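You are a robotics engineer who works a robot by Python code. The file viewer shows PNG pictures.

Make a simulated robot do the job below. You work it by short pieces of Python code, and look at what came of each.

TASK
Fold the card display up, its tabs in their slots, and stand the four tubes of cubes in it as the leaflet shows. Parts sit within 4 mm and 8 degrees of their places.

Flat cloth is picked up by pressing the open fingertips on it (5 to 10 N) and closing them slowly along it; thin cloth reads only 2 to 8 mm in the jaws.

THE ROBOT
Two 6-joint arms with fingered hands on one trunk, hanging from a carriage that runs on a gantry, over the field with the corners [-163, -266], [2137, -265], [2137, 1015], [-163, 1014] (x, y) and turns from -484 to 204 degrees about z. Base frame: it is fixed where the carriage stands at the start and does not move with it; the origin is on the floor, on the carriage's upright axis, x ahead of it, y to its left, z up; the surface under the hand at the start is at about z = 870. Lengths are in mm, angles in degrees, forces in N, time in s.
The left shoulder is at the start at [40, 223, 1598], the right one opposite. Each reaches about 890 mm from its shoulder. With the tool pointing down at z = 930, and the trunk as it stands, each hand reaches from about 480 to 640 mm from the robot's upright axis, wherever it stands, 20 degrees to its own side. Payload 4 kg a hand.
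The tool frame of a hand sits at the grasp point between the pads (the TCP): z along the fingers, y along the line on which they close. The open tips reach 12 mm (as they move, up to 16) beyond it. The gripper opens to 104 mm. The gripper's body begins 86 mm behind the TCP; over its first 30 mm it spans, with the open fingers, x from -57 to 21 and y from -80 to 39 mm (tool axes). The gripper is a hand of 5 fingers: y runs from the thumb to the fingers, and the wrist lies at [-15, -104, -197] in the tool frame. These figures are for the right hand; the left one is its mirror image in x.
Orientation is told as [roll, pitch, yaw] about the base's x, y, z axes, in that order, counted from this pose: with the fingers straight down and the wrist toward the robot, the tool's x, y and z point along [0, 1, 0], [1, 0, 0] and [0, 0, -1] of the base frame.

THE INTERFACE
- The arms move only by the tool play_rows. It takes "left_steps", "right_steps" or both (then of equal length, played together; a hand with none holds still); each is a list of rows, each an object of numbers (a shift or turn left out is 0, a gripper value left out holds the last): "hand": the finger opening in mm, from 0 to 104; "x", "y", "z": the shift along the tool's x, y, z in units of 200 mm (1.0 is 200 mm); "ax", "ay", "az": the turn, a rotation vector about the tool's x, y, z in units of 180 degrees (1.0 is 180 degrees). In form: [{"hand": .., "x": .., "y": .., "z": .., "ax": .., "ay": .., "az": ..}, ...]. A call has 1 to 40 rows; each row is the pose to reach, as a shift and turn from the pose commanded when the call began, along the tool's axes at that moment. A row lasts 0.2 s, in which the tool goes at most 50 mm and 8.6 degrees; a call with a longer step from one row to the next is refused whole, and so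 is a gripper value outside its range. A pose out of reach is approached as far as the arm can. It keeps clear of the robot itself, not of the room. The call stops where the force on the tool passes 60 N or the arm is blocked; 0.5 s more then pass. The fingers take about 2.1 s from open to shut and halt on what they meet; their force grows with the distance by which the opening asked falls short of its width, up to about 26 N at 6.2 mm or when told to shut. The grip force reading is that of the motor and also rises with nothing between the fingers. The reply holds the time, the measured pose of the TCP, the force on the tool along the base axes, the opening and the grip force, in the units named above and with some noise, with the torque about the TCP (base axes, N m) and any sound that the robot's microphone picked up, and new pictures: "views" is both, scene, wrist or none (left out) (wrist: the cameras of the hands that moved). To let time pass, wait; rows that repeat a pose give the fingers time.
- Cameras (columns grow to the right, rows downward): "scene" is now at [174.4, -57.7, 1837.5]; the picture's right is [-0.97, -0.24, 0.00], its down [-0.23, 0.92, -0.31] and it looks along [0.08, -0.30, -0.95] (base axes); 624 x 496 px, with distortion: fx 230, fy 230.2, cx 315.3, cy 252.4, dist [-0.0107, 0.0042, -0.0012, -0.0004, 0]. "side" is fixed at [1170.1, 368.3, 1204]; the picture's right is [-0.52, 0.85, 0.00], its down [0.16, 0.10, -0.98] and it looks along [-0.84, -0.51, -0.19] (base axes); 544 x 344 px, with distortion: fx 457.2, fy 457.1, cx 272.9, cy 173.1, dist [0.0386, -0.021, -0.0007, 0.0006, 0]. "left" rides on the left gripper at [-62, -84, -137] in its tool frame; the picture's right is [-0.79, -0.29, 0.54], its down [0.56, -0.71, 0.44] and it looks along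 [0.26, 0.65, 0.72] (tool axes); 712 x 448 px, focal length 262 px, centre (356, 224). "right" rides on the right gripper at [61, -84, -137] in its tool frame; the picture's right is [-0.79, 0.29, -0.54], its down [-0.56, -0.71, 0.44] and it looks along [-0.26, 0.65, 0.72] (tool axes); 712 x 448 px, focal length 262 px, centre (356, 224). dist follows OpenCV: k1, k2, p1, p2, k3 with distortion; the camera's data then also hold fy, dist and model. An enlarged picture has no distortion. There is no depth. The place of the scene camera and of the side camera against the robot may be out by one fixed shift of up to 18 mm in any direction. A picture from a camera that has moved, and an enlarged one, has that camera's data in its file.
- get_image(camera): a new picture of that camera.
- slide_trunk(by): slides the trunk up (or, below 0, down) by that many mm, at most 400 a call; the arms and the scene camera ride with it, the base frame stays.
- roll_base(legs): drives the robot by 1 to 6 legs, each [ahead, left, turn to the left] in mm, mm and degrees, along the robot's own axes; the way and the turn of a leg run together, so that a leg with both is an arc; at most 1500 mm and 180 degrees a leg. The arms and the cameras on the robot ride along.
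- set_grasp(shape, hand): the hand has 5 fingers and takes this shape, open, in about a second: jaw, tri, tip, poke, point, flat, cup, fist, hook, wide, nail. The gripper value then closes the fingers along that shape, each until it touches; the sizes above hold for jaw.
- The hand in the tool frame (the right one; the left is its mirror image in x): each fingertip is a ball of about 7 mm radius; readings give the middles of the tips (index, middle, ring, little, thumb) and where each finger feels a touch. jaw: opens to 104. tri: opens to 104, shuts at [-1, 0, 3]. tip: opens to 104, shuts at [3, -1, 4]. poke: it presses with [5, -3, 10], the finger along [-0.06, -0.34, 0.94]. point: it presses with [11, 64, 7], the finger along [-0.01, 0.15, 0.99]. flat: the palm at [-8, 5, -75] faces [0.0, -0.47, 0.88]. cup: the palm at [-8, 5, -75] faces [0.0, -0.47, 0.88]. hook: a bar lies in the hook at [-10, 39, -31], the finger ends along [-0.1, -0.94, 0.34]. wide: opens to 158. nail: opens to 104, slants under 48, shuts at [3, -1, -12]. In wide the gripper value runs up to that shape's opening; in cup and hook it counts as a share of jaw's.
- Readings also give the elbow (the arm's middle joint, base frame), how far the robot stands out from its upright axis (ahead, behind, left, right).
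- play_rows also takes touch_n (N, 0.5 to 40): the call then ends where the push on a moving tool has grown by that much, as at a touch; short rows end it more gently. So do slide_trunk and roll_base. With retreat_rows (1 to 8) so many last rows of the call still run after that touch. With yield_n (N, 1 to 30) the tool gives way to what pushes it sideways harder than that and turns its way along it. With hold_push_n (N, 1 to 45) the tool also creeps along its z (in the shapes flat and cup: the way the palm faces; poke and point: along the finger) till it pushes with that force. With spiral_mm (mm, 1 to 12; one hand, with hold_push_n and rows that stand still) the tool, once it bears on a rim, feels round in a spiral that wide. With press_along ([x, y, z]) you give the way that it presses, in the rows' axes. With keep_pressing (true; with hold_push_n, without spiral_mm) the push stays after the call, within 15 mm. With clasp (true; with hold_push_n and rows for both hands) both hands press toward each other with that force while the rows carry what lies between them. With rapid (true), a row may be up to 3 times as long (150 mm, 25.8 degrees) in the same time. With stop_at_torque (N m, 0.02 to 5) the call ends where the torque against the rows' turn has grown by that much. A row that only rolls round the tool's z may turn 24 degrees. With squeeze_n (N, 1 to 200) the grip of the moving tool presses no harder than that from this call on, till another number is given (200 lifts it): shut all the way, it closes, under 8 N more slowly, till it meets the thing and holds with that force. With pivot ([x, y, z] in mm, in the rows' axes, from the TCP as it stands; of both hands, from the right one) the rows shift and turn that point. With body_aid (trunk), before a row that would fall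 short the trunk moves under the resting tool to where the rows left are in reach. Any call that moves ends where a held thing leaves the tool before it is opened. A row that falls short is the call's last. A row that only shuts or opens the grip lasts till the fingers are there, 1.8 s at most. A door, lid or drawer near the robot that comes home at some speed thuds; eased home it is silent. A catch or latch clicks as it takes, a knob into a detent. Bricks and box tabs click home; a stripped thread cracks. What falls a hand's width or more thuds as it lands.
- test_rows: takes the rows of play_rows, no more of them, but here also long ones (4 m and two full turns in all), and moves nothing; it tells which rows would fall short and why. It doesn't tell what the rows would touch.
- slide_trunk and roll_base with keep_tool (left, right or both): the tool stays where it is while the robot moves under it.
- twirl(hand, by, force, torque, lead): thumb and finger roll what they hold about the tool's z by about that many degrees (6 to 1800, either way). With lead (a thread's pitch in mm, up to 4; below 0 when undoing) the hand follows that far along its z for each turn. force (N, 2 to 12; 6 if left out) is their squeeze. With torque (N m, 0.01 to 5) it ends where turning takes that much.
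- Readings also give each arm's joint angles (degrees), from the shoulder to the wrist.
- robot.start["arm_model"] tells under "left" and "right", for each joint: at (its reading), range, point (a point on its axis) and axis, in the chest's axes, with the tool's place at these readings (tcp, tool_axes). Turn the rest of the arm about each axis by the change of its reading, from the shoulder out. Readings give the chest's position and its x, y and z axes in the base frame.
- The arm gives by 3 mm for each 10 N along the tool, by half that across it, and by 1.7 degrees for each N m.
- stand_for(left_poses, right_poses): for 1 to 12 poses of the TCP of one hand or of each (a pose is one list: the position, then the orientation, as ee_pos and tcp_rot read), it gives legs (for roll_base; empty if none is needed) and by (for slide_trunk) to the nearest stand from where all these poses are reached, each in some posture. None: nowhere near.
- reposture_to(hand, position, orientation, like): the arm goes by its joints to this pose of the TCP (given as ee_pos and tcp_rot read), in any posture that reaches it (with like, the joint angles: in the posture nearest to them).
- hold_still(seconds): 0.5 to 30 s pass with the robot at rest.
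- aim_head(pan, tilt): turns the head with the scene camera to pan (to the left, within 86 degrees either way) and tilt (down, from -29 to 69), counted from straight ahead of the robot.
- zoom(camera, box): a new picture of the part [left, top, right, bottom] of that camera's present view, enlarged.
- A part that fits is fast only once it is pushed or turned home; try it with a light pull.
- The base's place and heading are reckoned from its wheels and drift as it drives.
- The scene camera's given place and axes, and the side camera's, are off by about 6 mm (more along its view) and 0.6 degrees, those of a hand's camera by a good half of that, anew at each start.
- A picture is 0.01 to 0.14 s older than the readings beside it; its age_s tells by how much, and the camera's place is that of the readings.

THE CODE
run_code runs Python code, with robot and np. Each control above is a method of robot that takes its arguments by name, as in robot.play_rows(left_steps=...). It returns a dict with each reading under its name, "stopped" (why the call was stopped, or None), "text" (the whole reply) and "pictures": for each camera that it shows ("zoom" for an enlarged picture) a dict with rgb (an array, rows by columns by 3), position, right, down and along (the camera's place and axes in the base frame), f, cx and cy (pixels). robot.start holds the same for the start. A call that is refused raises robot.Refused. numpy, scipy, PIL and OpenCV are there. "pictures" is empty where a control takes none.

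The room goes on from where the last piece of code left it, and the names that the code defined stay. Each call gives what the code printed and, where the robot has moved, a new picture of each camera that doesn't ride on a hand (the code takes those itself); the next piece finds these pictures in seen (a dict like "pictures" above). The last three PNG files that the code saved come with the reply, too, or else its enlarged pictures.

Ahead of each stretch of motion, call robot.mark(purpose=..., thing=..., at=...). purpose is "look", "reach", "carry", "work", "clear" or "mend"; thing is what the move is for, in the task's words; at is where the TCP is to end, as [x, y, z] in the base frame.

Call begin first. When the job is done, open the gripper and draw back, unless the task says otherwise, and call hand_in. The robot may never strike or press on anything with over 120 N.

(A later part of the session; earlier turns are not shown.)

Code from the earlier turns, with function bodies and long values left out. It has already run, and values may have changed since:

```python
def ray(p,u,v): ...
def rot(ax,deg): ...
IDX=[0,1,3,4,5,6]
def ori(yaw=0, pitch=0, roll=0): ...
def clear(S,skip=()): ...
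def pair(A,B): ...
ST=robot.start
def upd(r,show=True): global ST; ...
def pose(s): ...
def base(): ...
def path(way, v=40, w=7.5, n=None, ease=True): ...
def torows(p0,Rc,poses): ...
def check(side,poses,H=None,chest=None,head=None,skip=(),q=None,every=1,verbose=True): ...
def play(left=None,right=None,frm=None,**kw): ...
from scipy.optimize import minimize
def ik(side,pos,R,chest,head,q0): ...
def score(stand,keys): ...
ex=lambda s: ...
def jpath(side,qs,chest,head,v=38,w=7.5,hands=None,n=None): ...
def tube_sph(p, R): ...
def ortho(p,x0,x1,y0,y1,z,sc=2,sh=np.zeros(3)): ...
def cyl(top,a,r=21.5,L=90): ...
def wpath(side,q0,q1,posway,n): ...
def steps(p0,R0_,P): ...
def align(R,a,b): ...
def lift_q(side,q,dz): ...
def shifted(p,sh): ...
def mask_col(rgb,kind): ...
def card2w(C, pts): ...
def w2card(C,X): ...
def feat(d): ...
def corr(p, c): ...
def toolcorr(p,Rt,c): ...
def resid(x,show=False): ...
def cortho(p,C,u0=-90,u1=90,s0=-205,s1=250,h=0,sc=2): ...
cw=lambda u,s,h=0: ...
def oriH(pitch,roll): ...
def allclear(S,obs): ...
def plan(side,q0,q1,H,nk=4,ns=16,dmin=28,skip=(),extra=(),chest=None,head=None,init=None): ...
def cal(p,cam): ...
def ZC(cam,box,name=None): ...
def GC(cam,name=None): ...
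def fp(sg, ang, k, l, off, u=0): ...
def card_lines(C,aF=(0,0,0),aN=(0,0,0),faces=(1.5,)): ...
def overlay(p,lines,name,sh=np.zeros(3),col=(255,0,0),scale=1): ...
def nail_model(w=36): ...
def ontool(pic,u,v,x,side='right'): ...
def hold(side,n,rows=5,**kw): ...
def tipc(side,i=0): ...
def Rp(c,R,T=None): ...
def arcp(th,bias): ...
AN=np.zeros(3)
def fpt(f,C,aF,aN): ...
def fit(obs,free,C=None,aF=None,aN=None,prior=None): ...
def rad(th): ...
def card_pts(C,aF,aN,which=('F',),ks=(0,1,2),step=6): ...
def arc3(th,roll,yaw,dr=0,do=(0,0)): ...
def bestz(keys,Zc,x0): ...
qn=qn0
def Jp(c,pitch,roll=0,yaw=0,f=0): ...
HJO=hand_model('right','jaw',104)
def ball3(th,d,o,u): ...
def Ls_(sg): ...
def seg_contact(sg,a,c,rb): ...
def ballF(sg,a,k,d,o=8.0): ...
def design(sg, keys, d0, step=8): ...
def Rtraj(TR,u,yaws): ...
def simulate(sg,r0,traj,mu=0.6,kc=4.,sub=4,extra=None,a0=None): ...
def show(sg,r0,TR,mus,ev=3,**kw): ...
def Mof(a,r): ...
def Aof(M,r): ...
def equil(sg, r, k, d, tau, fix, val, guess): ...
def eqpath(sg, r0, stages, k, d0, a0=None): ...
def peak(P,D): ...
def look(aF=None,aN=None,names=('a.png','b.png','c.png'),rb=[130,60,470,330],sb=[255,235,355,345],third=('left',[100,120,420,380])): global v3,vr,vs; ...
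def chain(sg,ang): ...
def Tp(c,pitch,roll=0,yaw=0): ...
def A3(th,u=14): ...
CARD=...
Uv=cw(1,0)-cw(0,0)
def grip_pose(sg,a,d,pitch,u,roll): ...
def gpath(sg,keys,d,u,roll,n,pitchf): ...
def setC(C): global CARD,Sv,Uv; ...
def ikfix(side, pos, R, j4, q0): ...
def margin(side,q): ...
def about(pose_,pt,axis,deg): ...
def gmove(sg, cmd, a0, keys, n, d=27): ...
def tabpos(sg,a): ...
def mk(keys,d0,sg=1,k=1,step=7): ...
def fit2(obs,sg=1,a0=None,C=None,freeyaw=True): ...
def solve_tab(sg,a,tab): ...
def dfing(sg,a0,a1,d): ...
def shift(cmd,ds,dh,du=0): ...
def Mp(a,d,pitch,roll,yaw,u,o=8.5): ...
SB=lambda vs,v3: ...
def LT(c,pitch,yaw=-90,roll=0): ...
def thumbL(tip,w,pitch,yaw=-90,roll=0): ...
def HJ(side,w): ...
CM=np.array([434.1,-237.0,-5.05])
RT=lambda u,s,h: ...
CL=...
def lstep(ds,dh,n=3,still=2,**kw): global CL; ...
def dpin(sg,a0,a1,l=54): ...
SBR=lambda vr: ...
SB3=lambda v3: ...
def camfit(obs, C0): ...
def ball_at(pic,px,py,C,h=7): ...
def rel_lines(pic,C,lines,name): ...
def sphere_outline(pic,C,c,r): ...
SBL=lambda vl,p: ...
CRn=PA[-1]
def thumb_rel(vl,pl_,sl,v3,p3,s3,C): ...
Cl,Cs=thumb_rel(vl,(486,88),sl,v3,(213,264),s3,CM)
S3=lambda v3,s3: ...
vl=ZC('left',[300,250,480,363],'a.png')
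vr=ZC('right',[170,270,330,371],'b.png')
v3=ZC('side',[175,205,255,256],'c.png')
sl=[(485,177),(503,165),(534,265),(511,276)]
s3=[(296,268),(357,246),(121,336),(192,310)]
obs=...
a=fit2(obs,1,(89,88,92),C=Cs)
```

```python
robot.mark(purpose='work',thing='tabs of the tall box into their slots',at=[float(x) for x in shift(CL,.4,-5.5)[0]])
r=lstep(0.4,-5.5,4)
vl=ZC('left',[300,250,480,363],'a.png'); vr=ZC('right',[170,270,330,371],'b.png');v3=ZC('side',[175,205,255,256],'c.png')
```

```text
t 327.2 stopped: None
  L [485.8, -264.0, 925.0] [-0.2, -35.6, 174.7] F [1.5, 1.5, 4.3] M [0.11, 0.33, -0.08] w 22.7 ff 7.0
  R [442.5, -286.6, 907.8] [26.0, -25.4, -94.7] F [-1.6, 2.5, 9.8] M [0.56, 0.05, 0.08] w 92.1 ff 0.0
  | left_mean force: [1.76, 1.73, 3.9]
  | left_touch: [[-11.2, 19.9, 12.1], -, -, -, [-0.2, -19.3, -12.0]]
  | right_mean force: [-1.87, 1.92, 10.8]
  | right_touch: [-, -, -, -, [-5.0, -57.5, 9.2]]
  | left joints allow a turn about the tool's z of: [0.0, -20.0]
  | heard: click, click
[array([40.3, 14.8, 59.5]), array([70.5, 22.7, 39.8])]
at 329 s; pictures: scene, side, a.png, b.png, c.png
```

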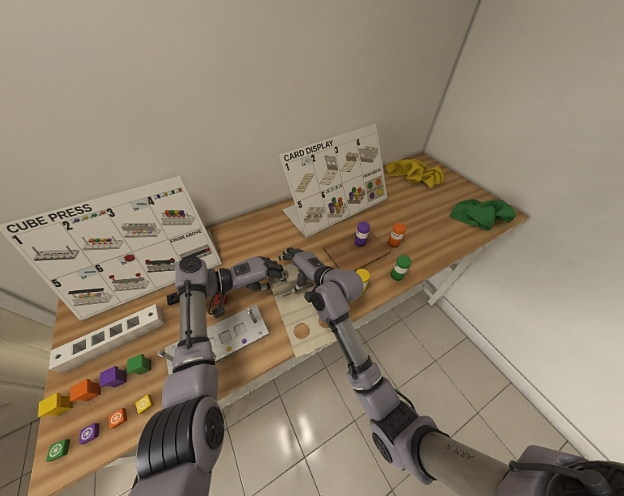

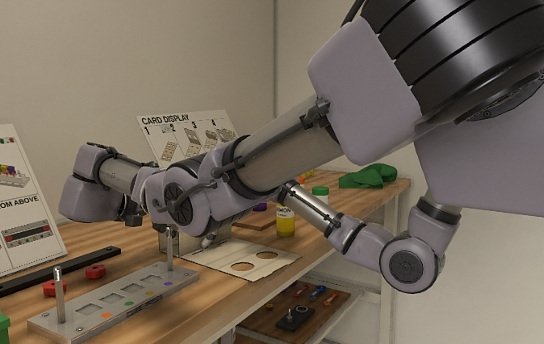

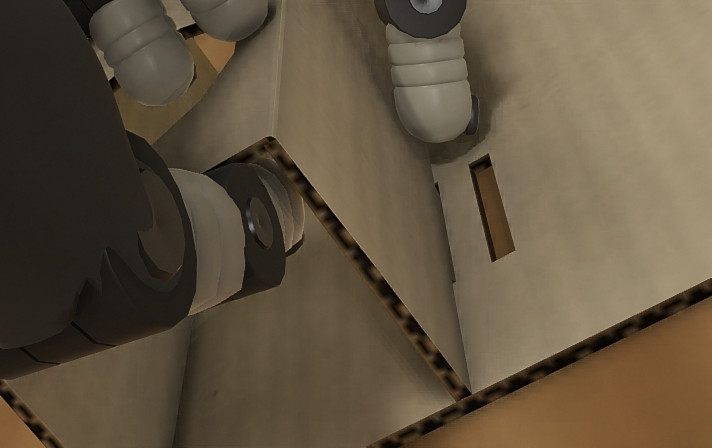

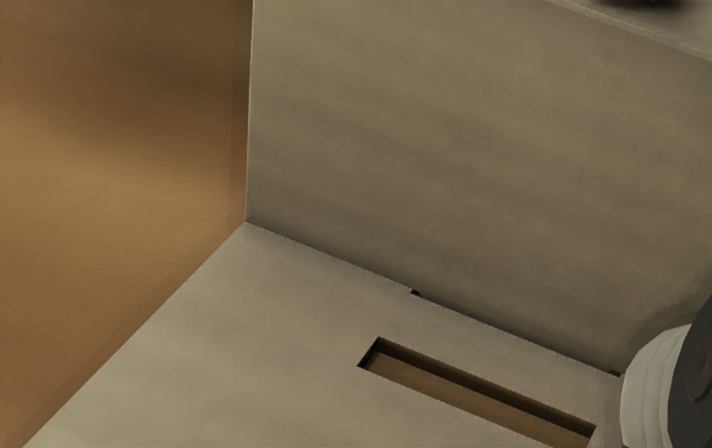

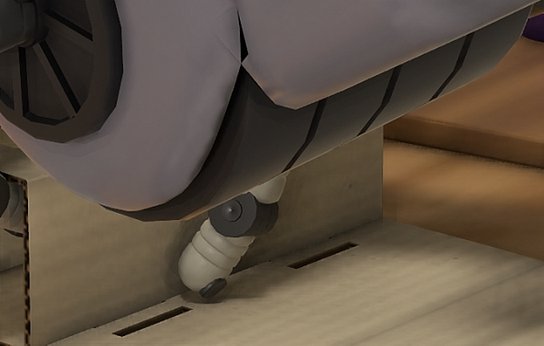

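```python
AF=np.array([90,90,90.]);vs=ZC('scene',[262,250,372,362],'a.png'); v3=ZC('side',[175,200,315,288],'b.png')
setC([432,-243.3,-5.8]);ch,hd=base()
for pitch,(s_,h_) in [(60,(-175,45)),(45,(-170,45)),(0,(-110,78)),(-15,(-95,78)),(10,(-165,17)),(-10,(-159,17)),(-25,(-155,15)),(-35,(-152,15)),(22,(-50,30)),(22,(-160,25))]:
  for roll in (16,30):
    p,R=Tp((10,s_,h_),pitch,roll);q,e,PP=ik('right',p,R,ch,hd,qn['right']);print(pitch,s_,roll,'e%.0f'%e,q[IDX].round(),margin('right',q).min().round(),PP[3].round())
print(ST['left_joint angles'])
```

```text
60 -175 16 e0 [-35. -14. 135.  73. -16. -75.] -4.0 [464. 464. 959.]
60 -175 30 e0 [-32.   6. 133.  94. -13. -72.] 11.0 [344. 453. 944.]
45 -170 16 e0 [-30. -30. 139.  29. -35. -43.] -20.0 [550. 423. 977.]
45 -170 30 e0 [-29. -10. 137.  42. -33. -27.] -0.0 [440. 436. 939.]
0 -110 16 e0 [  13.  -22.  127.  -12. -100.    3.] -12.0 [513. 199. 947.]
0 -110 30 e0 [  9.  -9. 130.  12. -98.  21.] 1.0 [435. 217. 920.]
-15 -95 16 e0 [  24.  -15.  115.   -6. -115.   13.] -3.0 [474. 140. 959.]
-15 -95 30 e0 [  19.   -5.  121.   17. -111.   31.] 4.0 [412. 159. 936.]
10 -165 16 e0 [ -9. -30. 134.  -9. -76.  -9.] -20.0 [554. 319. 953.]
10 -165 30 e0 [-12. -13. 136.  13. -75.   8.] -3.0 [460. 341. 917.]
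-10 -159 16 e0 [   5.  -22.  126.  -11. -102.    4.] -12.0 [513. 241. 937.]
-10 -159 30 e0 [  1.  -9. 130.  12. -99.  22.] 1.0 [437. 263. 912.]
-25 -155 16 e0 [  14.  -16.  117.   -6. -116.   14.] -6.0 [479. 189. 938.]
-25 -155 30 e0 [  10.   -6.  122.   17. -112.   32.] 3.0 [417. 212. 918.]
-35 -152 16 e0 [  20.  -13.  109.   -0. -124.   20.] -9.0 [460. 159. 945.]
-35 -152 30 e0 [  15.   -4.  116.   22. -119.   38.] -4.0 [404. 182. 926.]
22 -50 16 e0 [  2. -18. 119.  -3. -61.  -1.] -8.0 [490. 259. 926.]
22 -50 30 e0 [  0.  -6. 120.  17. -59.   7.] 4.0 [419. 266. 909.]
22 -160 16 e0 [-16. -32. 136.  -1. -61. -18.] -22.0 [564. 353. 963.]
22 -160 30 e0 [-18. -14. 137.  18. -60.  -1.] -4.0 [462. 373. 923.]
[55.3, -16.2, 0.0, 38.8, 62.9, -85.4, -83.0]
at 331 s; pictures: a.png, b.png
```

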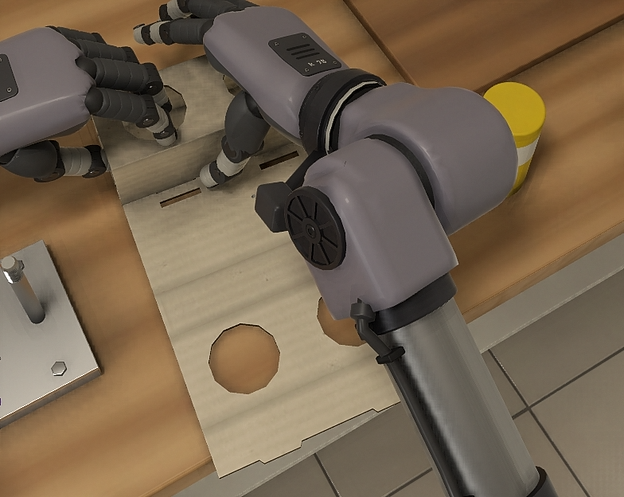

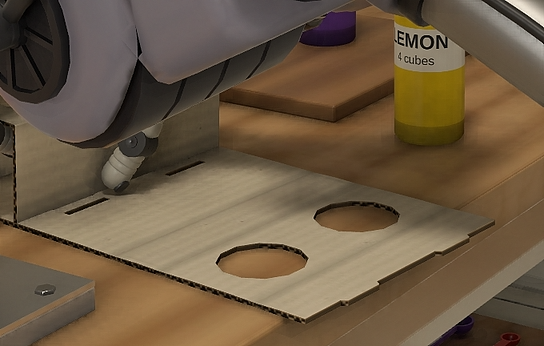

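```python
obs=[(vs,('N',2,30.5,78),219,478),(vs,('N',1,31,38),244,358),(vs,('B',38,-6),180,198),(vs,('B',-38,-6),279,160),(vs,('B',78,4.5),122,204),(vs,('N',2,33.5,26),300,448),(vs,('N',2,33.5,-26),378,412),
(v3,('N',2,30.5,78),305,318),(v3,('N',2,30.5,-78),495,221),(v3,('N',1,31,38),264,260),(v3,('N',1,31,-38),357,215),(v3,('B',-38,-6),185,168),(v3,('B',38,-6),87,207),(v3,('B',78,4.5),17,221)]
C1,_,_=fit(obs,[0,1,2],aF=AF);CM=C1.copy()
pl,Rl=pose('left')
def keysfor(dyaw,roll):
    Mz=rot([0,0,1],dyaw);piv=np.r_[card2w(CM,[0,-170,0])[0][:2],0]
    c=piv+Mz@(np.r_[CM[:2],0]-piv);setC([c[0],c[1],CM[2]+dyaw])
    return {'left':[(piv+Mz@(pl-piv),Mz@Rl)],'right':[Tp((10,-165,2),45,roll),Tp((10,-172,55),48,roll),Tp((10,-108,80),-3,roll),Tp((10,-158,20),-8,roll),Tp((5,-165,25),22,roll),Tp((5,-50,30),22,roll)]}
for dyaw in (0,7):
  for roll in (20,):
    keys=keysfor(dyaw,roll);print(dyaw,roll)
    for Zc in (1200,1250,1300):
      o=[]
      for hd_ in (-90,-100,-110):
        f=lambda x:2*np.log(np.mean(np.exp(-np.minimum(score((x[0],x[1],Zc,hd_),keys),25)/2)))
        s=minimize(f,[660,380],method='Nelder-Mead',options=dict(maxfev=40,initial_simplex=np.array([660,380])+np.array([[0,0],[40,0],[0,40.]])))
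        print('  ',Zc,hd_,s.x.round(),score((s.x[0],s.x[1],Zc,hd_),keys).round())
setC(CM)
```

```text
C [430.79, -243.59, -6.22] F [90. 90. 90.] N [0. 0. 0.] res [ 0.1  0.4  0.2  0.2  0.6 -0.5  0.2  0.2  0.4  0.9  0.6 -0.5 -0.2  0.3 -0.2  0.4  0.3 -0.6 -1.2  0.1 -0.2  0.5 -0.1 -0.3 -0.3 -1.  -0.4  0.8]
0 20
   1200 -90 [681. 345.] [ 1.  8.  0.  3.  5.  0. 16.]
   1200 -100 [730. 364.] [ 7. 13.  8.  5.  6. 10. 11.]
   1200 -110 [804. 366.] [10. 18. 18. 10.  8. 15. 12.]
   1250 -90 [667. 331.] [ 2.  8.  5. 10.  9.  5. 11.]
   1250 -100 [732. 345.] [ 6. 16. 12. 11. 10. 13. 11.]
   1250 -110 [813. 344.] [ 9. 23. 21. 14. 13. 19. 13.]
   1300 -90 [663. 310.] [ 2. 11.  9.  9.  8.  6. 10.]
   1300 -100 [730. 323.] [ 6. 18. 16. 10. 10. 14. 11.]
   1300 -110 [808. 321.] [ 9. 24. 25. 12. 12. 19. 13.]
7 20
   1200 -90 [654. 389.] [ 6. 11.  5.  4.  5.  7. 10.]
   1200 -100 [726. 404.] [ 9. 17. 14.  8.  8. 14. 11.]
   1200 -110 [805. 408.] [13. 20. 21. 13. 11. 16. 14.]
   1250 -90 [657. 372.] [ 5. 13. 10. 11.  9. 11. 11.]
   1250 -100 [734. 384.] [ 8. 21. 18. 13. 12. 18. 12.]
   1250 -110 [818. 384.] [11. 24. 27. 16. 14. 20. 15.]
   1300 -90 [659. 350.] [ 5. 16. 14. 10. 10. 12. 11.]
   1300 -100 [734. 362.] [ 8. 23. 22. 12. 12. 18. 12.]
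   1300 -110 [815. 363.] [11. 25. 28. 14. 13. 20. 14.]
at 331 s; pictures: none, as the robot has not moved
```

```python
keys=keysfor(7,20);Cnew=CARD.copy();print(Cnew)
wait=Tp((0,-70,78),28,28)
Mz=rot([0,0,1],7);piv=np.r_[card2w(CM,[0,-170,0])[0][:2],0]
CL0=shift(CL,0,1.2)[:2];CL1=(piv+Mz@(CL0[0]-piv),Mz@CL0[1])
setC(CM)
PRa=[shift(CRn,0,5),shift(CRn,-1,11)]+path([shift(CRn,-1,11),shift(CRn,-6,30),shift(CRn,-35,52),wait],v=18,w=4)
PLa=[CL[:2],CL0,CL0]+path([CL0,CL1],v=5,w=1.5,n=len(PRa)-3)
PRa+=[PRa[-1]]*(len(PLa)-len(PRa))
SRs,qr=check('right',PRa,H=HJO);SLs,ql=check('left',PLa,H=HJ('left',24))
print(len(PRa),[round(pair(S,card_pts(CM,AF,AN))) for S in SRs],[round(pair(a_,b_)) for a_,b_ in zip(SLs,SRs)])
ch3=np.array([659,372,ch[2]]);check('right',[wait],H=HJO,chest=ch3);check('left',[CL1],H=HJ('left',24),chest=ch3)
t=robot.test_rows(left_steps=torows(*CL[:2],PLa),right_steps=torows(*CRn[:2],PRa))['text'];print(t[:300])
if 'short' not in t:
    robot.mark(purpose='clear',thing='tall box of the card display',at=[float(x) for x in wait[0]])
    r=play(left=PLa,right=PRa,frm={'left':CL[:2],'right':CRn[:2]});CL=CL1;setC(Cnew)
    look(sb=[262,250,372,362],third=('side',[150,200,315,304]))
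```

```text
[ 451.5 -244.6    0.8]
right n 11 ikerr 0.2 margin (np.float64(1.4), 'J1', 6) clear (11, 'table', 0) q end [ -1.  -4. 129.  23. -63.   3.]
left n 11 ikerr 0.2 margin (np.float64(3.6), 'J1', 10) clear (29, 'post1', 0) q end [ 43. -16.  61.  58. -86. -73.]
11 [6, 8, 9, 16, 29, 42, 41, 40, 38, 34, 33] [23, 23, 24, 23, 22, 22, 22, 22, 23, 26, 29]
right n 1 ikerr 0.0 margin (np.float64(21.2), 'J2', 0) clear (44, 'table', 0) q end [  2.  12. 123.  32. -56.  11.]
left n 1 ikerr 0.0 margin (np.float64(3.0), 'J2', 0) clear (29, 'post1', 0) q end [ 60. -19.  30.  61. -74. -84.]
every row is in reach
left fingertips at the last pose, as now bent (base frame): [[490.0, -251.0, 933.0], [494.0, -268.0, 932.0], [500.0, -285.0, 932.0], [506.0, -304.0, 943.0], [522.0, -257.0, 913.0]]
right fingertips at the last pose, as now bent (base frame): [[462.0, -222.0, 972.0], [444.0, -22
t 336.0 stopped: None
  L [508.9, -257.3, 925.8] [-0.4, -35.3, -177.7] F [-0.1, -0.9, 1.5] M [0.05, 0.32, 0.0] w 22.4 ff 7.2
  R [449.1, -172.7, 941.8] [27.9, -28.0, -89.1] F [0.2, 0.2, -0.5] M [0.01, -0.01, -0.02] w 100.3 ff 0.1
  | left_touch: [[-11.0, 20.0, 13.0], -, -, -, [0.7, -18.1, -11.2]]
  | left joints allow a turn about the tool's z of: [20.0, -10.0]
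  | right joints allow a turn about the tool's z of: [10.0, -120.0]
at 336 s; pictures: scene, side, a.png, b.png, c.png
```

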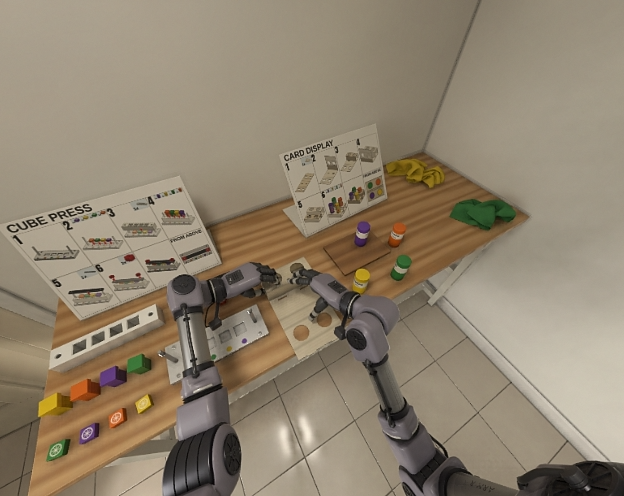

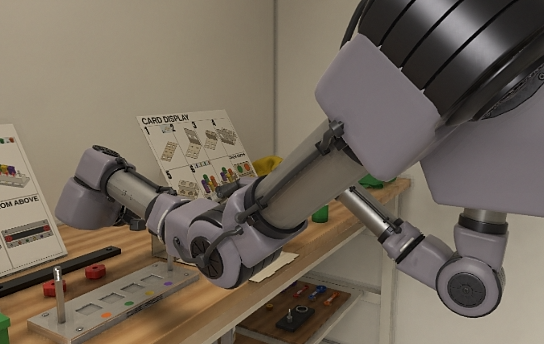

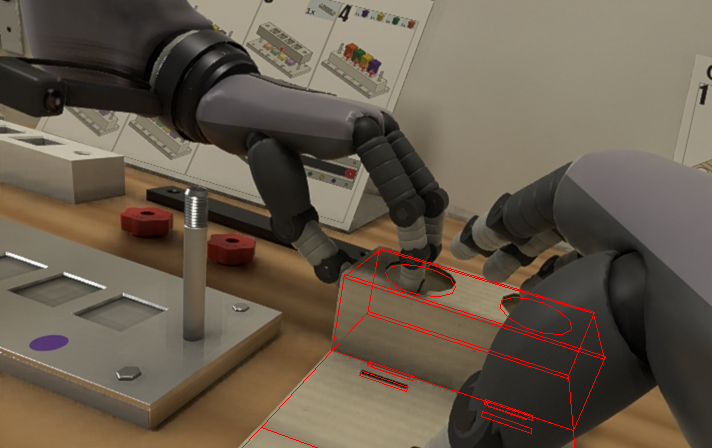

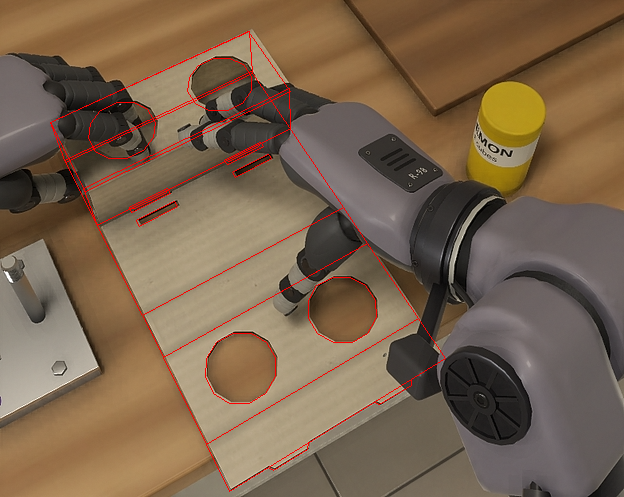

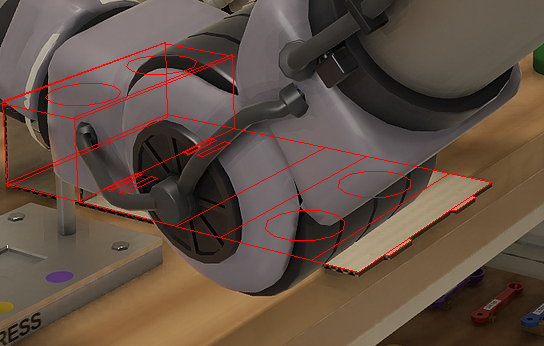

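```python
ch,hd=base();keys['left']=[pose('left')]
for st in [(659,372),(660,362),(670,360),(680,358),(655,365)]: print(st,score((*st,ch[2],hd),keys).round())
tgt=np.array([665,361.]);d=tgt-ch[:2];h_=np.radians(hd)
leg=[float(d@[np.cos(h_),np.sin(h_)]),float(d@[-np.sin(h_),np.cos(h_)]),0.];print(leg)
robot.mark(purpose='reach',thing='low flap of the card display',at=[float(x) for x in pose('right')[0]])
r=upd(robot.roll_base(legs=[leg],keep_tool='both'));print(base(),ST['left_joint angles'],ST['right_joint angles'])
look(sb=[285,240,395,352],third=('side',[150,200,315,304]))
```

```text
(659, 372) [ 2. 14. 10. 12. 12. 10. 13.]
(660, 362) [ 3. 15.  8. 11. 12.  9. 13.]
(670, 360) [ 2. 16.  9. 12. 15.  9. 15.]
(680, 358) [ 1. 16.  9. 13. 16.  9. 18.]
(655, 365) [ 4. 14.  9. 11. 10.  9. 12.]
[-17.831680675978248, 61.78771046308436, 0.0]
t 338.2 stopped: None
  L [509.1, -257.2, 926.2] [-0.4, -35.2, -177.7] F [0.1, -0.5, 1.5] M [0.04, 0.26, 0.01] w 20.1 ff 7.2
  R [449.5, -172.3, 941.9] [28.1, -28.0, -89.2] F [-0.2, 0.3, 0.3] M [-0.04, -0.01, 0.01] w 100.3 ff 0.1
  | left_touch: [[-10.6, 20.6, 12.5], -, -, -, [-0.9, -16.8, -10.9]]
(array([ 665.5,  359.7, 1249.6]), -89.1) [53.8, -20.1, 0.0, 40.3, 58.3, -76.3, -79.0] [-0.7, 13.9, 0.0, 124.1, 33.3, -53.9, 11.1]
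at 338 s; pictures: scene, side, a.png, b.png, c.png
```

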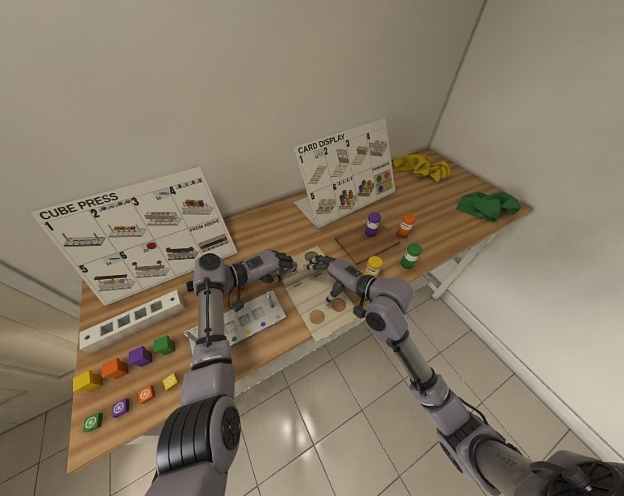

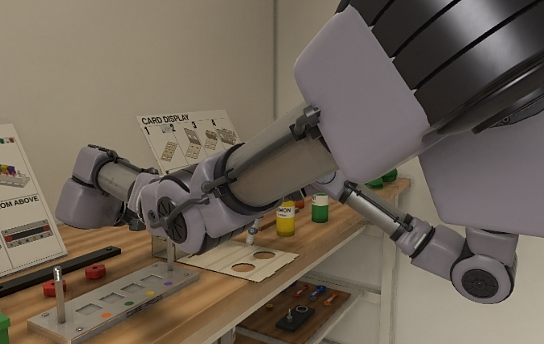

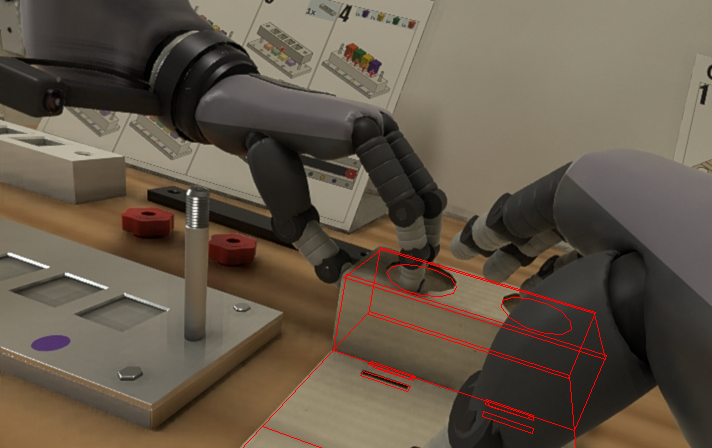

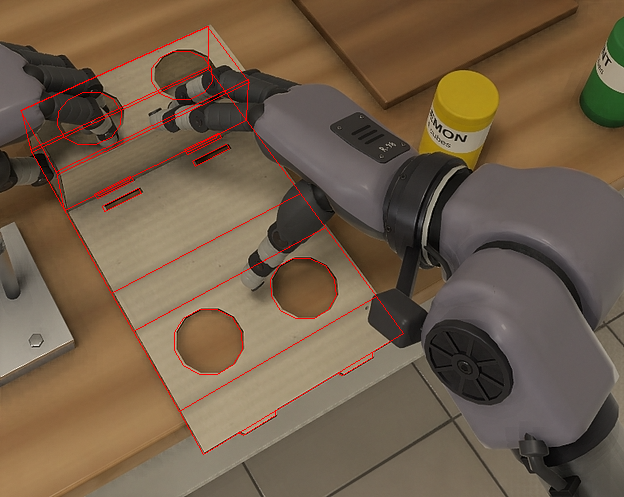

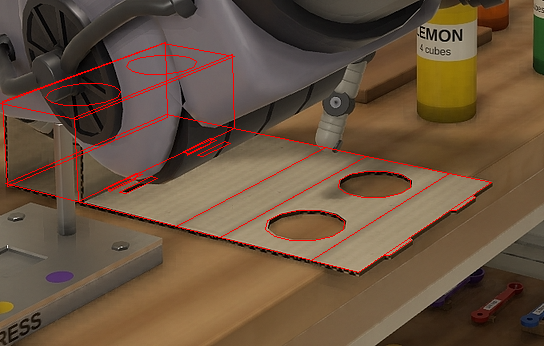

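```python
def Th(c,w,pitch,roll,yaw=0):
    R=rot(Uv,-pitch)@ori(CARD[2]+yaw,0,roll);return (cw(*c)-R@np.array([0,-(8+w/2),2.7]),R,w)
RO=20;U0=8
def thN(a,d,o=10.2): c=ballF(-1,np.array(a,float),2,d,o);return (U0,c[0],c[1])
pr=pose('right')
way=[pr+(104,),Th((4,-175,38),72,38,24),Th((U0,-207,10),46,44,RO),Th((U0,-208,-13),40,45,RO),Th((U0,-198,-17),40,45,RO)]
P1=path(way,v=16,w=4,n=11)
way=[P1[-1],Th((U0,-189,-16),40,45,RO),Th(thN((3,2,.5),26),40,45,RO),Th(thN((11,8,2),24),40,45,RO),Th(thN((22,16,4),22),40,46,RO)]
P2=path(way,v=10,w=4)
print([np.round(thN(a,d)) for a,d in (((3,2,.5),26),((11,8,2),24),((22,16,4),22))])
SRs,qr=check('right',P1+P2);CP=card_pts(CARD,AF,AN,which=('F','N'))
print(len(P1),len(P2),[round(pair(S,CP)) for S in SRs],[clear(S) for S in SRs][8:15])
t=robot.test_rows(right_steps=torows(*pr,P1+P2))['text'];print(t[:200])
if 'short' not in t:
    robot.mark(purpose='work',thing='card display, held down by its tall box',at=[float(x) for x in pose('left')[0]])
    r=hold('left',10,rows=4,squeeze_n=10)
    robot.mark(purpose='reach',thing='low flap of the card display',at=[float(x) for x in P2[-1][0]])
    r=play(right=P1,frm={'right':pr});CR=P1[-1]
    look(sb=[285,270,395,358],third=('side',[225,230,325,293]));print(tipc('right',4))
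```

```text
[array([   8., -189.,   -2.]), array([   8., -184.,   24.]), array([   8., -170.,   56.])]
right n 22 ikerr 0.2 margin (np.float64(7.3), 'J2', 21) clear (8, 'table', 13) q end [-22.   7. 137.  27. -31.  -5.]
12 10 [32, 31, 31, 31, 31, 29, 23, 15, 8, 4, 8, 5, 2, -5, -6, 2, 11, 20, 29, 37, 45, 49] [(28, 'table'), (27, 'table'), (15, 'table'), (13, 'table'), (11, 'table'), (8, 'table'), (8, 'table')]
every row is in reach
right fingertips at the last pose, as now bent (base frame): [[469.0, -131.0, 993.0], [450.0, -138.0, 988.0], [429.0, -140.0, 986.0], [401.0, -131.0, 988.0], [458.0, -51.0, 906.0
t 339.3 stopped: None
  L [510.2, -258.3, 923.3] [-0.4, -36.3, -177.8] F [1.7, 2.5, 10.7] M [0.16, 0.41, -0.08] w 19.2 ff 5.3
  R [450.6, -172.5, 941.0] [28.1, -28.0, -89.3] F [-0.7, 0.1, 0.3] M [0.01, 0.0, -0.03] w 100.3 ff 0.1
  | left_mean force: [1.77, 0.9, 6.31]
  | left_touch: [[-10.9, 21.4, 11.7], -, -, -, [-0.3, -15.0, -10.5]]
  | right_mean force: [0.03, 0.23, -0.26]
  | left joints allow a turn about the tool's z of: [0.0, 0.0]
t 342.9 stopped: None
  L [510.1, -258.3, 923.6] [-0.4, -36.1, -177.9] F [1.3, 1.2, 9.8] M [0.13, 0.37, -0.03] w 19.3 ff 4.9
  R [457.2, -64.0, 875.8] [20.3, -44.9, -89.5] F [-0.1, -0.6, 0.2] M [0.01, 0.01, 0.01] w 45.4 ff 11.1
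  | left_touch: [[-11.6, 22.1, 11.9], -, -, -, [-0.1, -14.8, -11.0]]
  | right joints allow a turn about the tool's z of: [20.0, -150.0]
[   9.  -198.   -19.3]
at 343 s; pictures: scene, side, a.png, b.png, c.png
```

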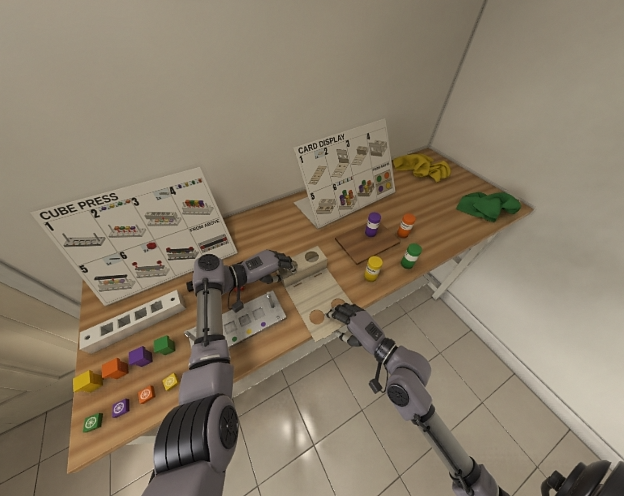

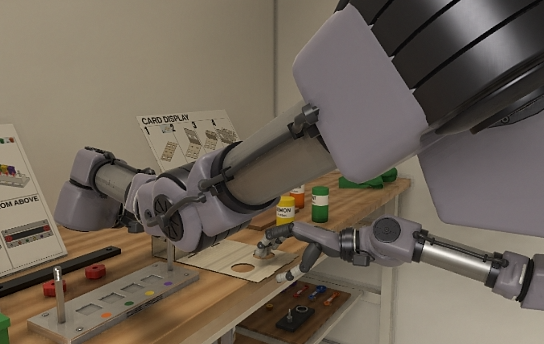

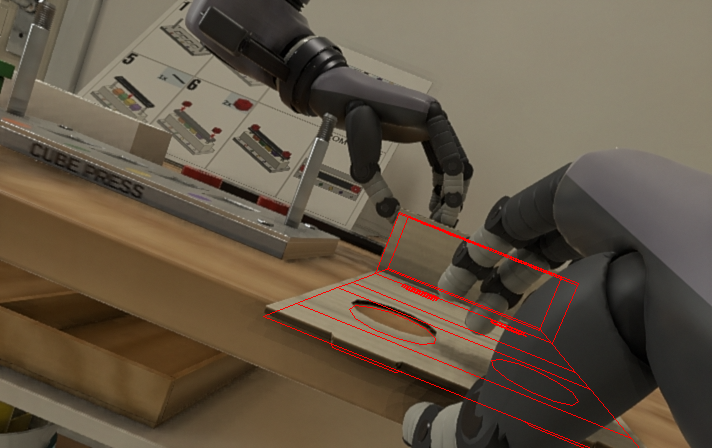

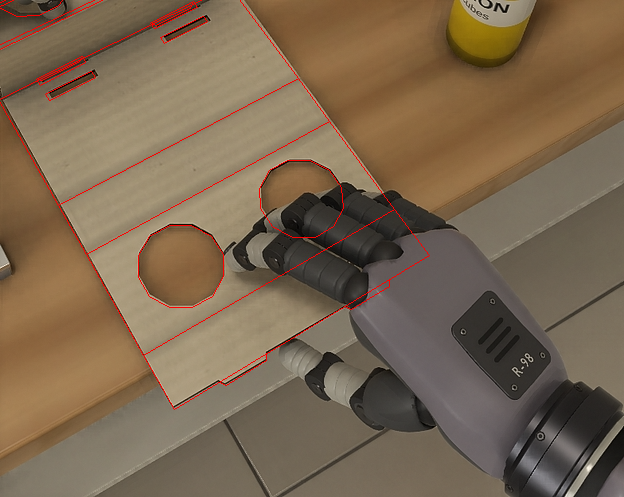

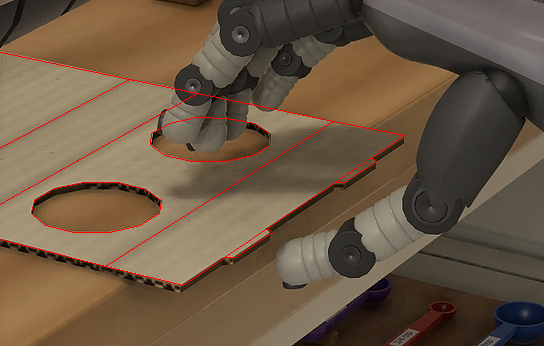

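```python
robot.mark(purpose='work',thing='low flap of the card display',at=[float(x) for x in P2[-1][0]])
r=play(right=P2,frm={'right':CR[:2]},squeeze_n=200);CR=P2[-1]
AN=np.array([22,16,4.]);look(sb=[285,270,395,358],third=('side',[215,200,335,276]));print([tipc('right',i).round(1) for i in range(5)])
```

```text
t 345.4 stopped: None
  L [510.1, -258.5, 923.6] [-0.4, -36.1, -177.8] F [1.1, 1.4, 8.9] M [0.1, 0.36, -0.03] w 19.3 ff 4.9
  R [457.0, -90.8, 950.1] [20.1, -46.1, -89.2] F [-0.2, 1.3, -2.9] M [-0.03, -0.03, -0.02] w 41.0 ff 0.1
  | left_touch: [[-11.3, 21.7, 11.4], -, -, -, [-0.4, -15.7, -11.4]]
  | right_touch: [-, -, -, -, [0.0, -21.8, 2.5]]
  | right joints allow a turn about the tool's z of: [20.0, -140.0]
[array([  16.2, -133.9,   97.3]), array([  -0.9, -129.1,   91.4]), array([ -18.3, -127.4,   91.1]), array([ -42.5, -130.4,   93.4]), array([   8.3, -170.7,   54.6])]
at 345 s; pictures: scene, side, a.png, b.png, c.png
```

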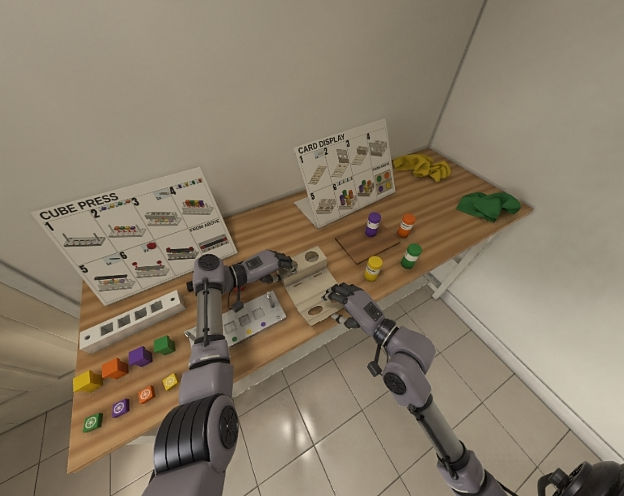

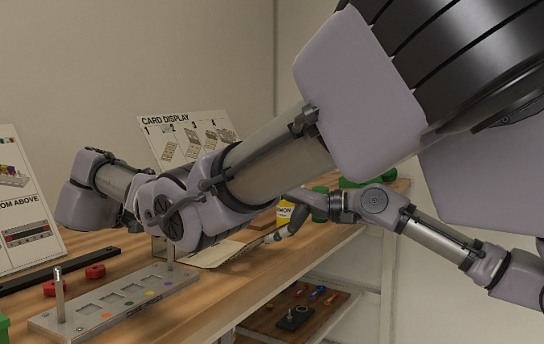

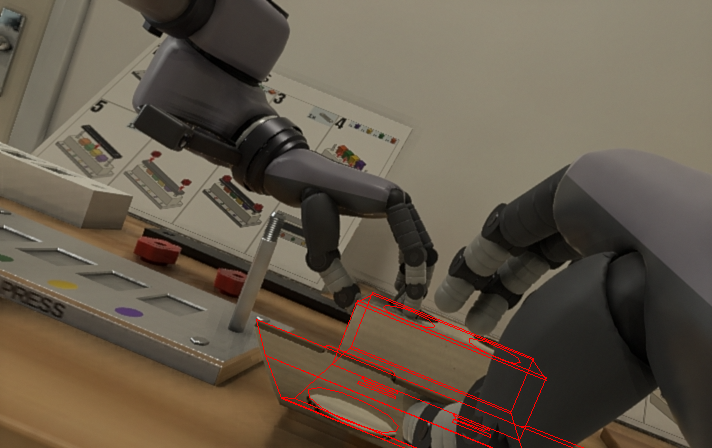

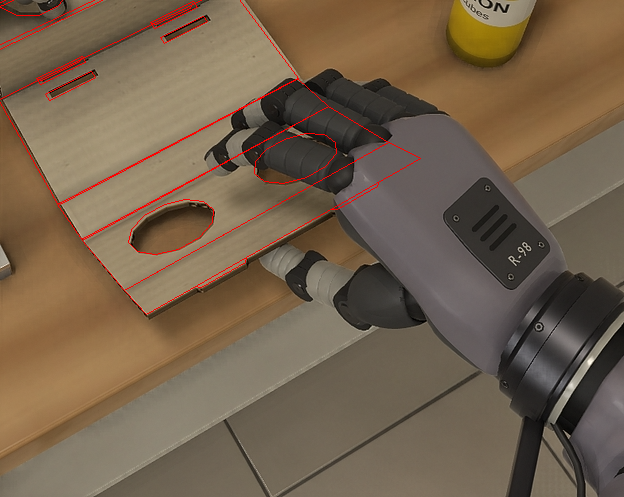

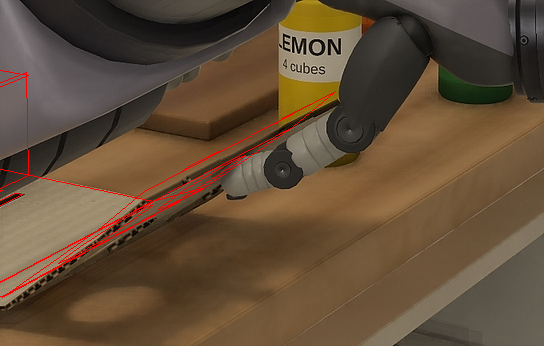

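```python
obs=[(v3,('N',2,30.5,78,0),152,204),(v3,('N',2,0,78,0),112,247),(v3,('N',2,30.5,-78,0),337,101),(vr,('N',2,30.5,78,0),257,322),(vr,('N',2,0,78,-1.5),283,403),(vs,('N',2,30.5,78,0),149,317),(vs,('N',2,0,78),124,290),(vs,('N',1,0,78),84,240),(vs,('N',1,31,38),172,226),(vs,('B',38,-6),73,85),(vs,('B',-38,-6),186,29)]
C1,_,a=fit(obs,[0,1,2,6,7,8])
tt_=tipc('right',4);print(seg_contact(-1,a,tt_[1:],8.7))
v3b=ZC('side',[255,222,300,250],'a.png');vrb=ZC('right',[290,270,400,339],'b.png')
```

```text
C [448.97, -247.18, 1.2] F [90. 90. 90.] N [12.3 23.4 13.9] res [-1.6 -1.2 -1.8  0.5 -0.5 -0.3  2.1  5.8 -9.4 -9.8  2.2 -1.8  4.3  1.9  2.   0.2  2.8  1.   0.  -2.3 -0.4 -2.9]
(np.float64(2.8166777409336285), 2, np.float64(23.353674122202015), array([0.8, 0.6]))
at 345 s; pictures: a.png, b.png
```

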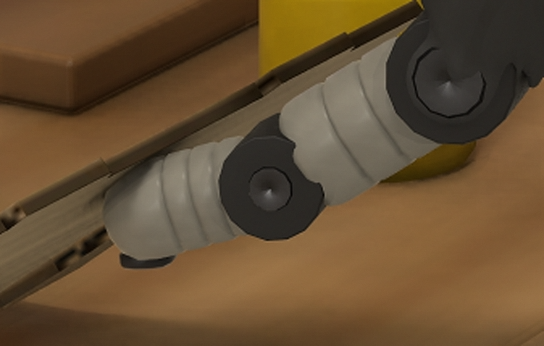

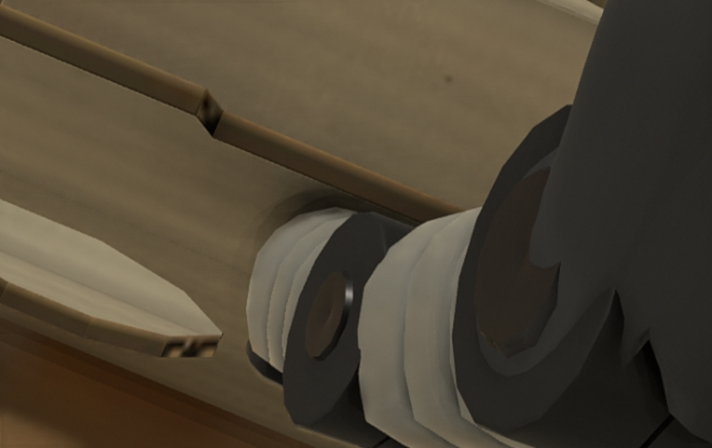

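```python
obs=[o for o in obs if not(o[0] is v3 and o[2]==112)]
C1,_,a=fit(obs,[6,7,8]);print(seg_contact(-1,a,tt_[1:],8.7))
c0=np.array(thN((22,16,4),22));c1=np.array(thN((22,16,4),20))
P3=[Th(c0+(c1-c0)*f,w,46,RO) for f,w in ((.3,32),(.6,22),(.9,12),(1,4.4))];P3=P3+[P3[-1][:2]+(0,)]*2
t=robot.test_rows(right_steps=torows(*CR[:2],P3))['text']
if 'short' not in t:
    r=play(right=P3,frm={'right':CR[:2]},squeeze_n=20);CR=P3[-1]
    look(rb=[230,200,430,326],sb=[285,270,395,358],third=('side',[215,200,335,276]));print([tipc('right',i).round(1) for i in range(5)])
```

```text
C [451.53, -244.57, 0.78] F [90. 90. 90.] N [14.6 22.3 11.6] res [ -2.6  -1.6  -0.   -0.7  -1.8   2.6 -12.8 -13.3  -0.7   0.7   1.4   3.8  -0.3   2.7   0.5   3.3  -1.3   0.6  -1.2   0.4]
(np.float64(0.9836504026614179), 2, np.float64(22.485573109475578), array([0.7, 0.7]))
t 347.4 stopped: None
  L [510.0, -258.4, 923.6] [-0.4, -36.1, -177.8] F [1.7, 0.6, 10.8] M [0.12, 0.38, 0.03] w 19.3 ff 5.0
  R [456.9, -80.6, 937.0] [20.1, -46.1, -89.2] F [0.0, 3.0, 1.0] M [-0.08, -0.02, 0.02] w 14.4 ff 20.0
  | left_mean force: [1.12, 0.38, 9.77]
  | left_touch: [[-10.8, 21.5, 11.8], -, -, -, [-0.1, -14.8, -11.3]]
  | right_mean force: [0.21, 1.23, 0.57]
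  | right_touch: [[7.7, 5.5, 1.8], [-10.6, 6.3, 2.6], [-27.0, 5.2, 0.2], -, [0.9, 2.9, -1.5]]
  | right joints allow a turn about the tool's z of: [20.0, -150.0]
[array([  14.2, -156.9,   71.6]), array([  -1.4, -152.3,   67.9]), array([ -17.1, -149. ,   65.2]), array([ -40.3, -152.7,   69.5]), array([   7.9, -166.9,   63.4])]
at 348 s; pictures: scene, side, a.png, b.png, c.png
```

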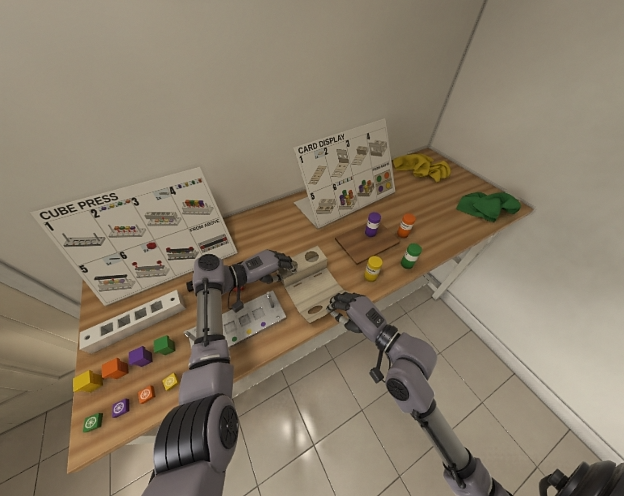

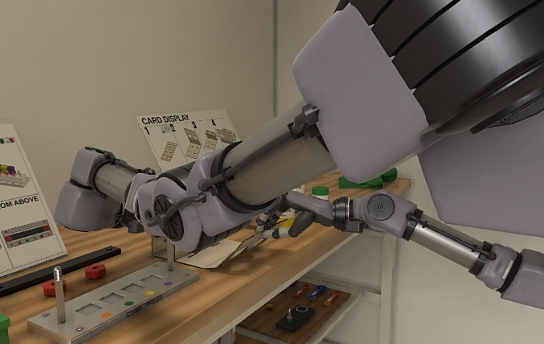

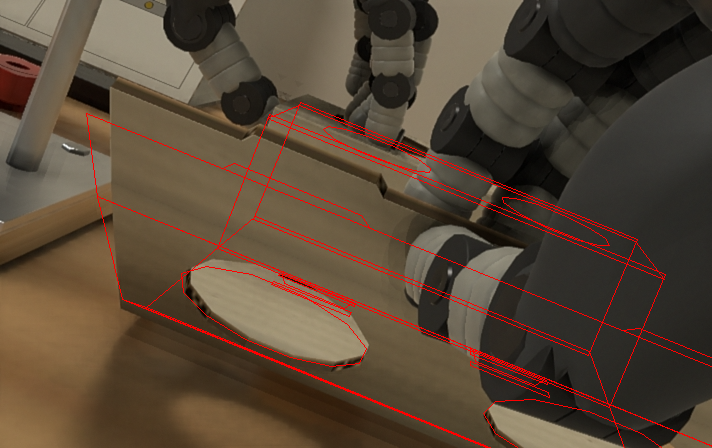

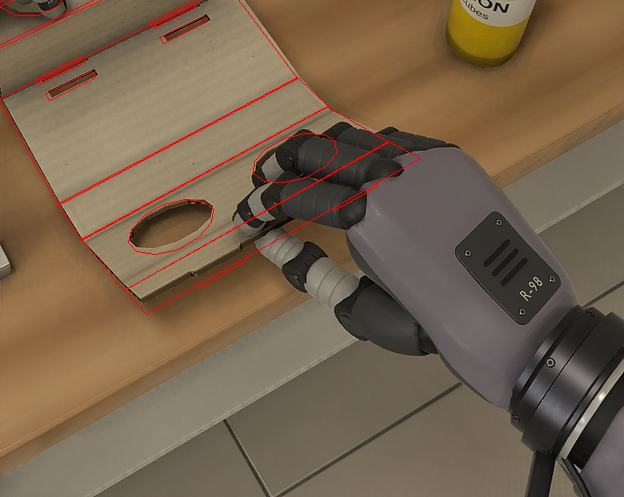

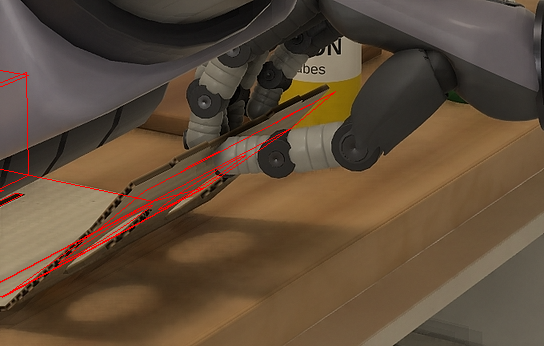

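```python
vr=ZC('right',[230,200,430,326],'a.png');vs=ZC('scene',[295,295,345,335],'b.png');v3=ZC('side',[215,205,305,262],'c.png');print(ST['right_fingertips'])
```

```text
[[6.3, 10.3, 2.1], [-10.4, 10.8, 2.2], [-26.6, 11.2, 0.8], [-46.4, 11.7, -12.5], [0.9, -2.5, -1.5]]
at 348 s; pictures: a.png, b.png, c.png
```

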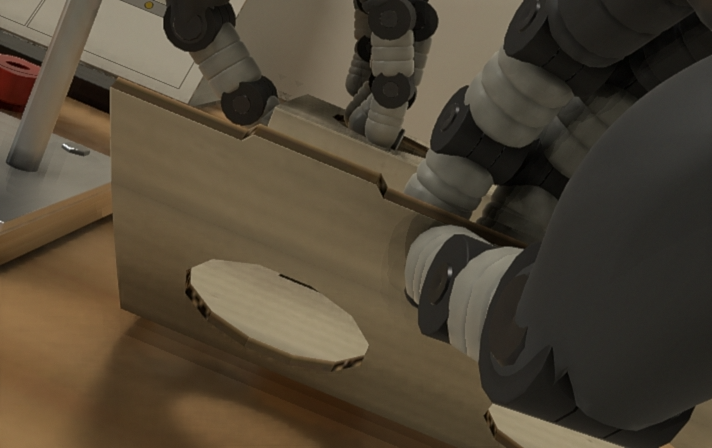

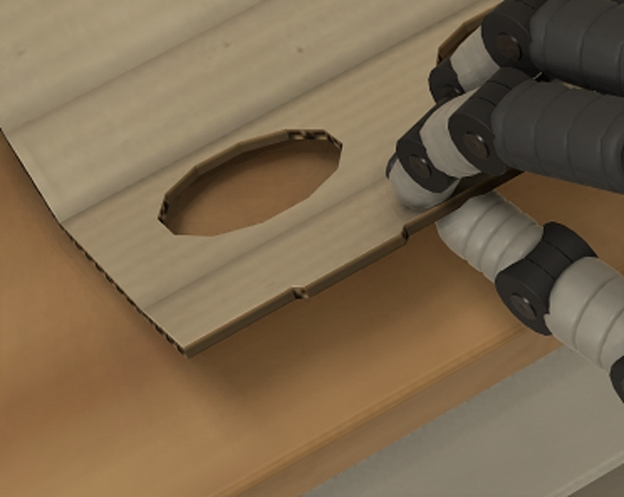

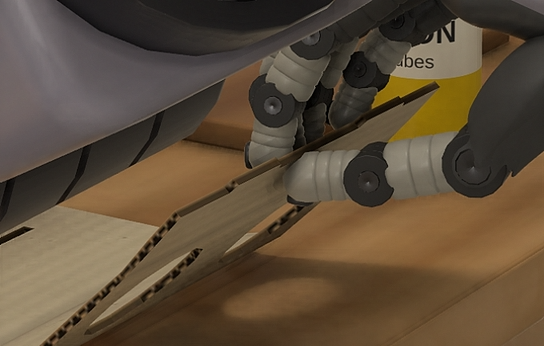

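```python
obs=[(vr,('N',2,30.5,78,-1.5),111,87),(vr,('N',1,0,78,-1.5),121,307),(vr,('N',1,31,38,-1.5),277,315),(vs,('N',0,0,78),2,130),(vs,('N',1,0,78),61,222),(vs,('N',2,0,78),141,310),(vs,('N',2,30.5,78),185,349),(vs,('N',1,31,38),251,183),(v3,('N',2,30.5,78,0),178,215),(v3,('N',2,30.5,-78,0),437,86),(v3,('N',2,0,78,0),127,272)]
C1,_,a=fit(obs,[6,7,8],aN=(20,18,15));C2,_,a2=fit(obs,[0,1,6,7,8],aN=(20,18,15))
pr,Rr=pose('right')
for nm,pt in (('thumb',[0.9,2.9,-1.5]),('index',[7.7,5.5,1.8]),('middle',[-10.6,6.3,2.6]),('ring',[-27,5.2,0.2])):
    c=w2card(CARD,pr+Rr@np.array(pt));Pp,D=chain(-1,a);print(nm,c.round(1),'d %.1f off %.1f'%((c[1:]-Pp[2])@D[2][0],(c[1:]-Pp[2])@D[2][1]))
print('sum',a.sum(),'hand normal sum',90-46.1)
```

```text
C [451.53, -244.57, 0.78] F [90. 90. 90.] N [22.5 19.1  6.6] res [-2.1  1.3 -1.1  0.5 -1.3  1.8 -0.4  2.8 -2.  -1.  -0.1  0.8 -0.3  0.9 -1.  -0.7  0.9 -2.1  0.3 -2.8 -0.4 -0.8]
C [450.81, -245.49, 0.78] F [90. 90. 90.] N [21.7 19.5  7.2] res [-1.4  2.2 -0.3  1.  -0.7  2.5 -0.1  1.7 -1.7 -1.9  0.3  0.3  0.1  0.3 -0.7 -1.3  0.8 -1.8  0.1 -2.5 -0.4 -0.5]
thumb [   7.9 -163.1   67.3] d 24.0 off -3.8
index [  15.5 -160.8   68.6] d 23.4 off -1.1
middle [  -1.5 -155.1   64.3] d 16.4 off 0.2
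ring [ -17.7 -153.4   61.2] d 13.0 off -0.6
sum 48.21059958392418 hand normal sum 43.9
at 348 s; pictures: none, as the robot has not moved
```

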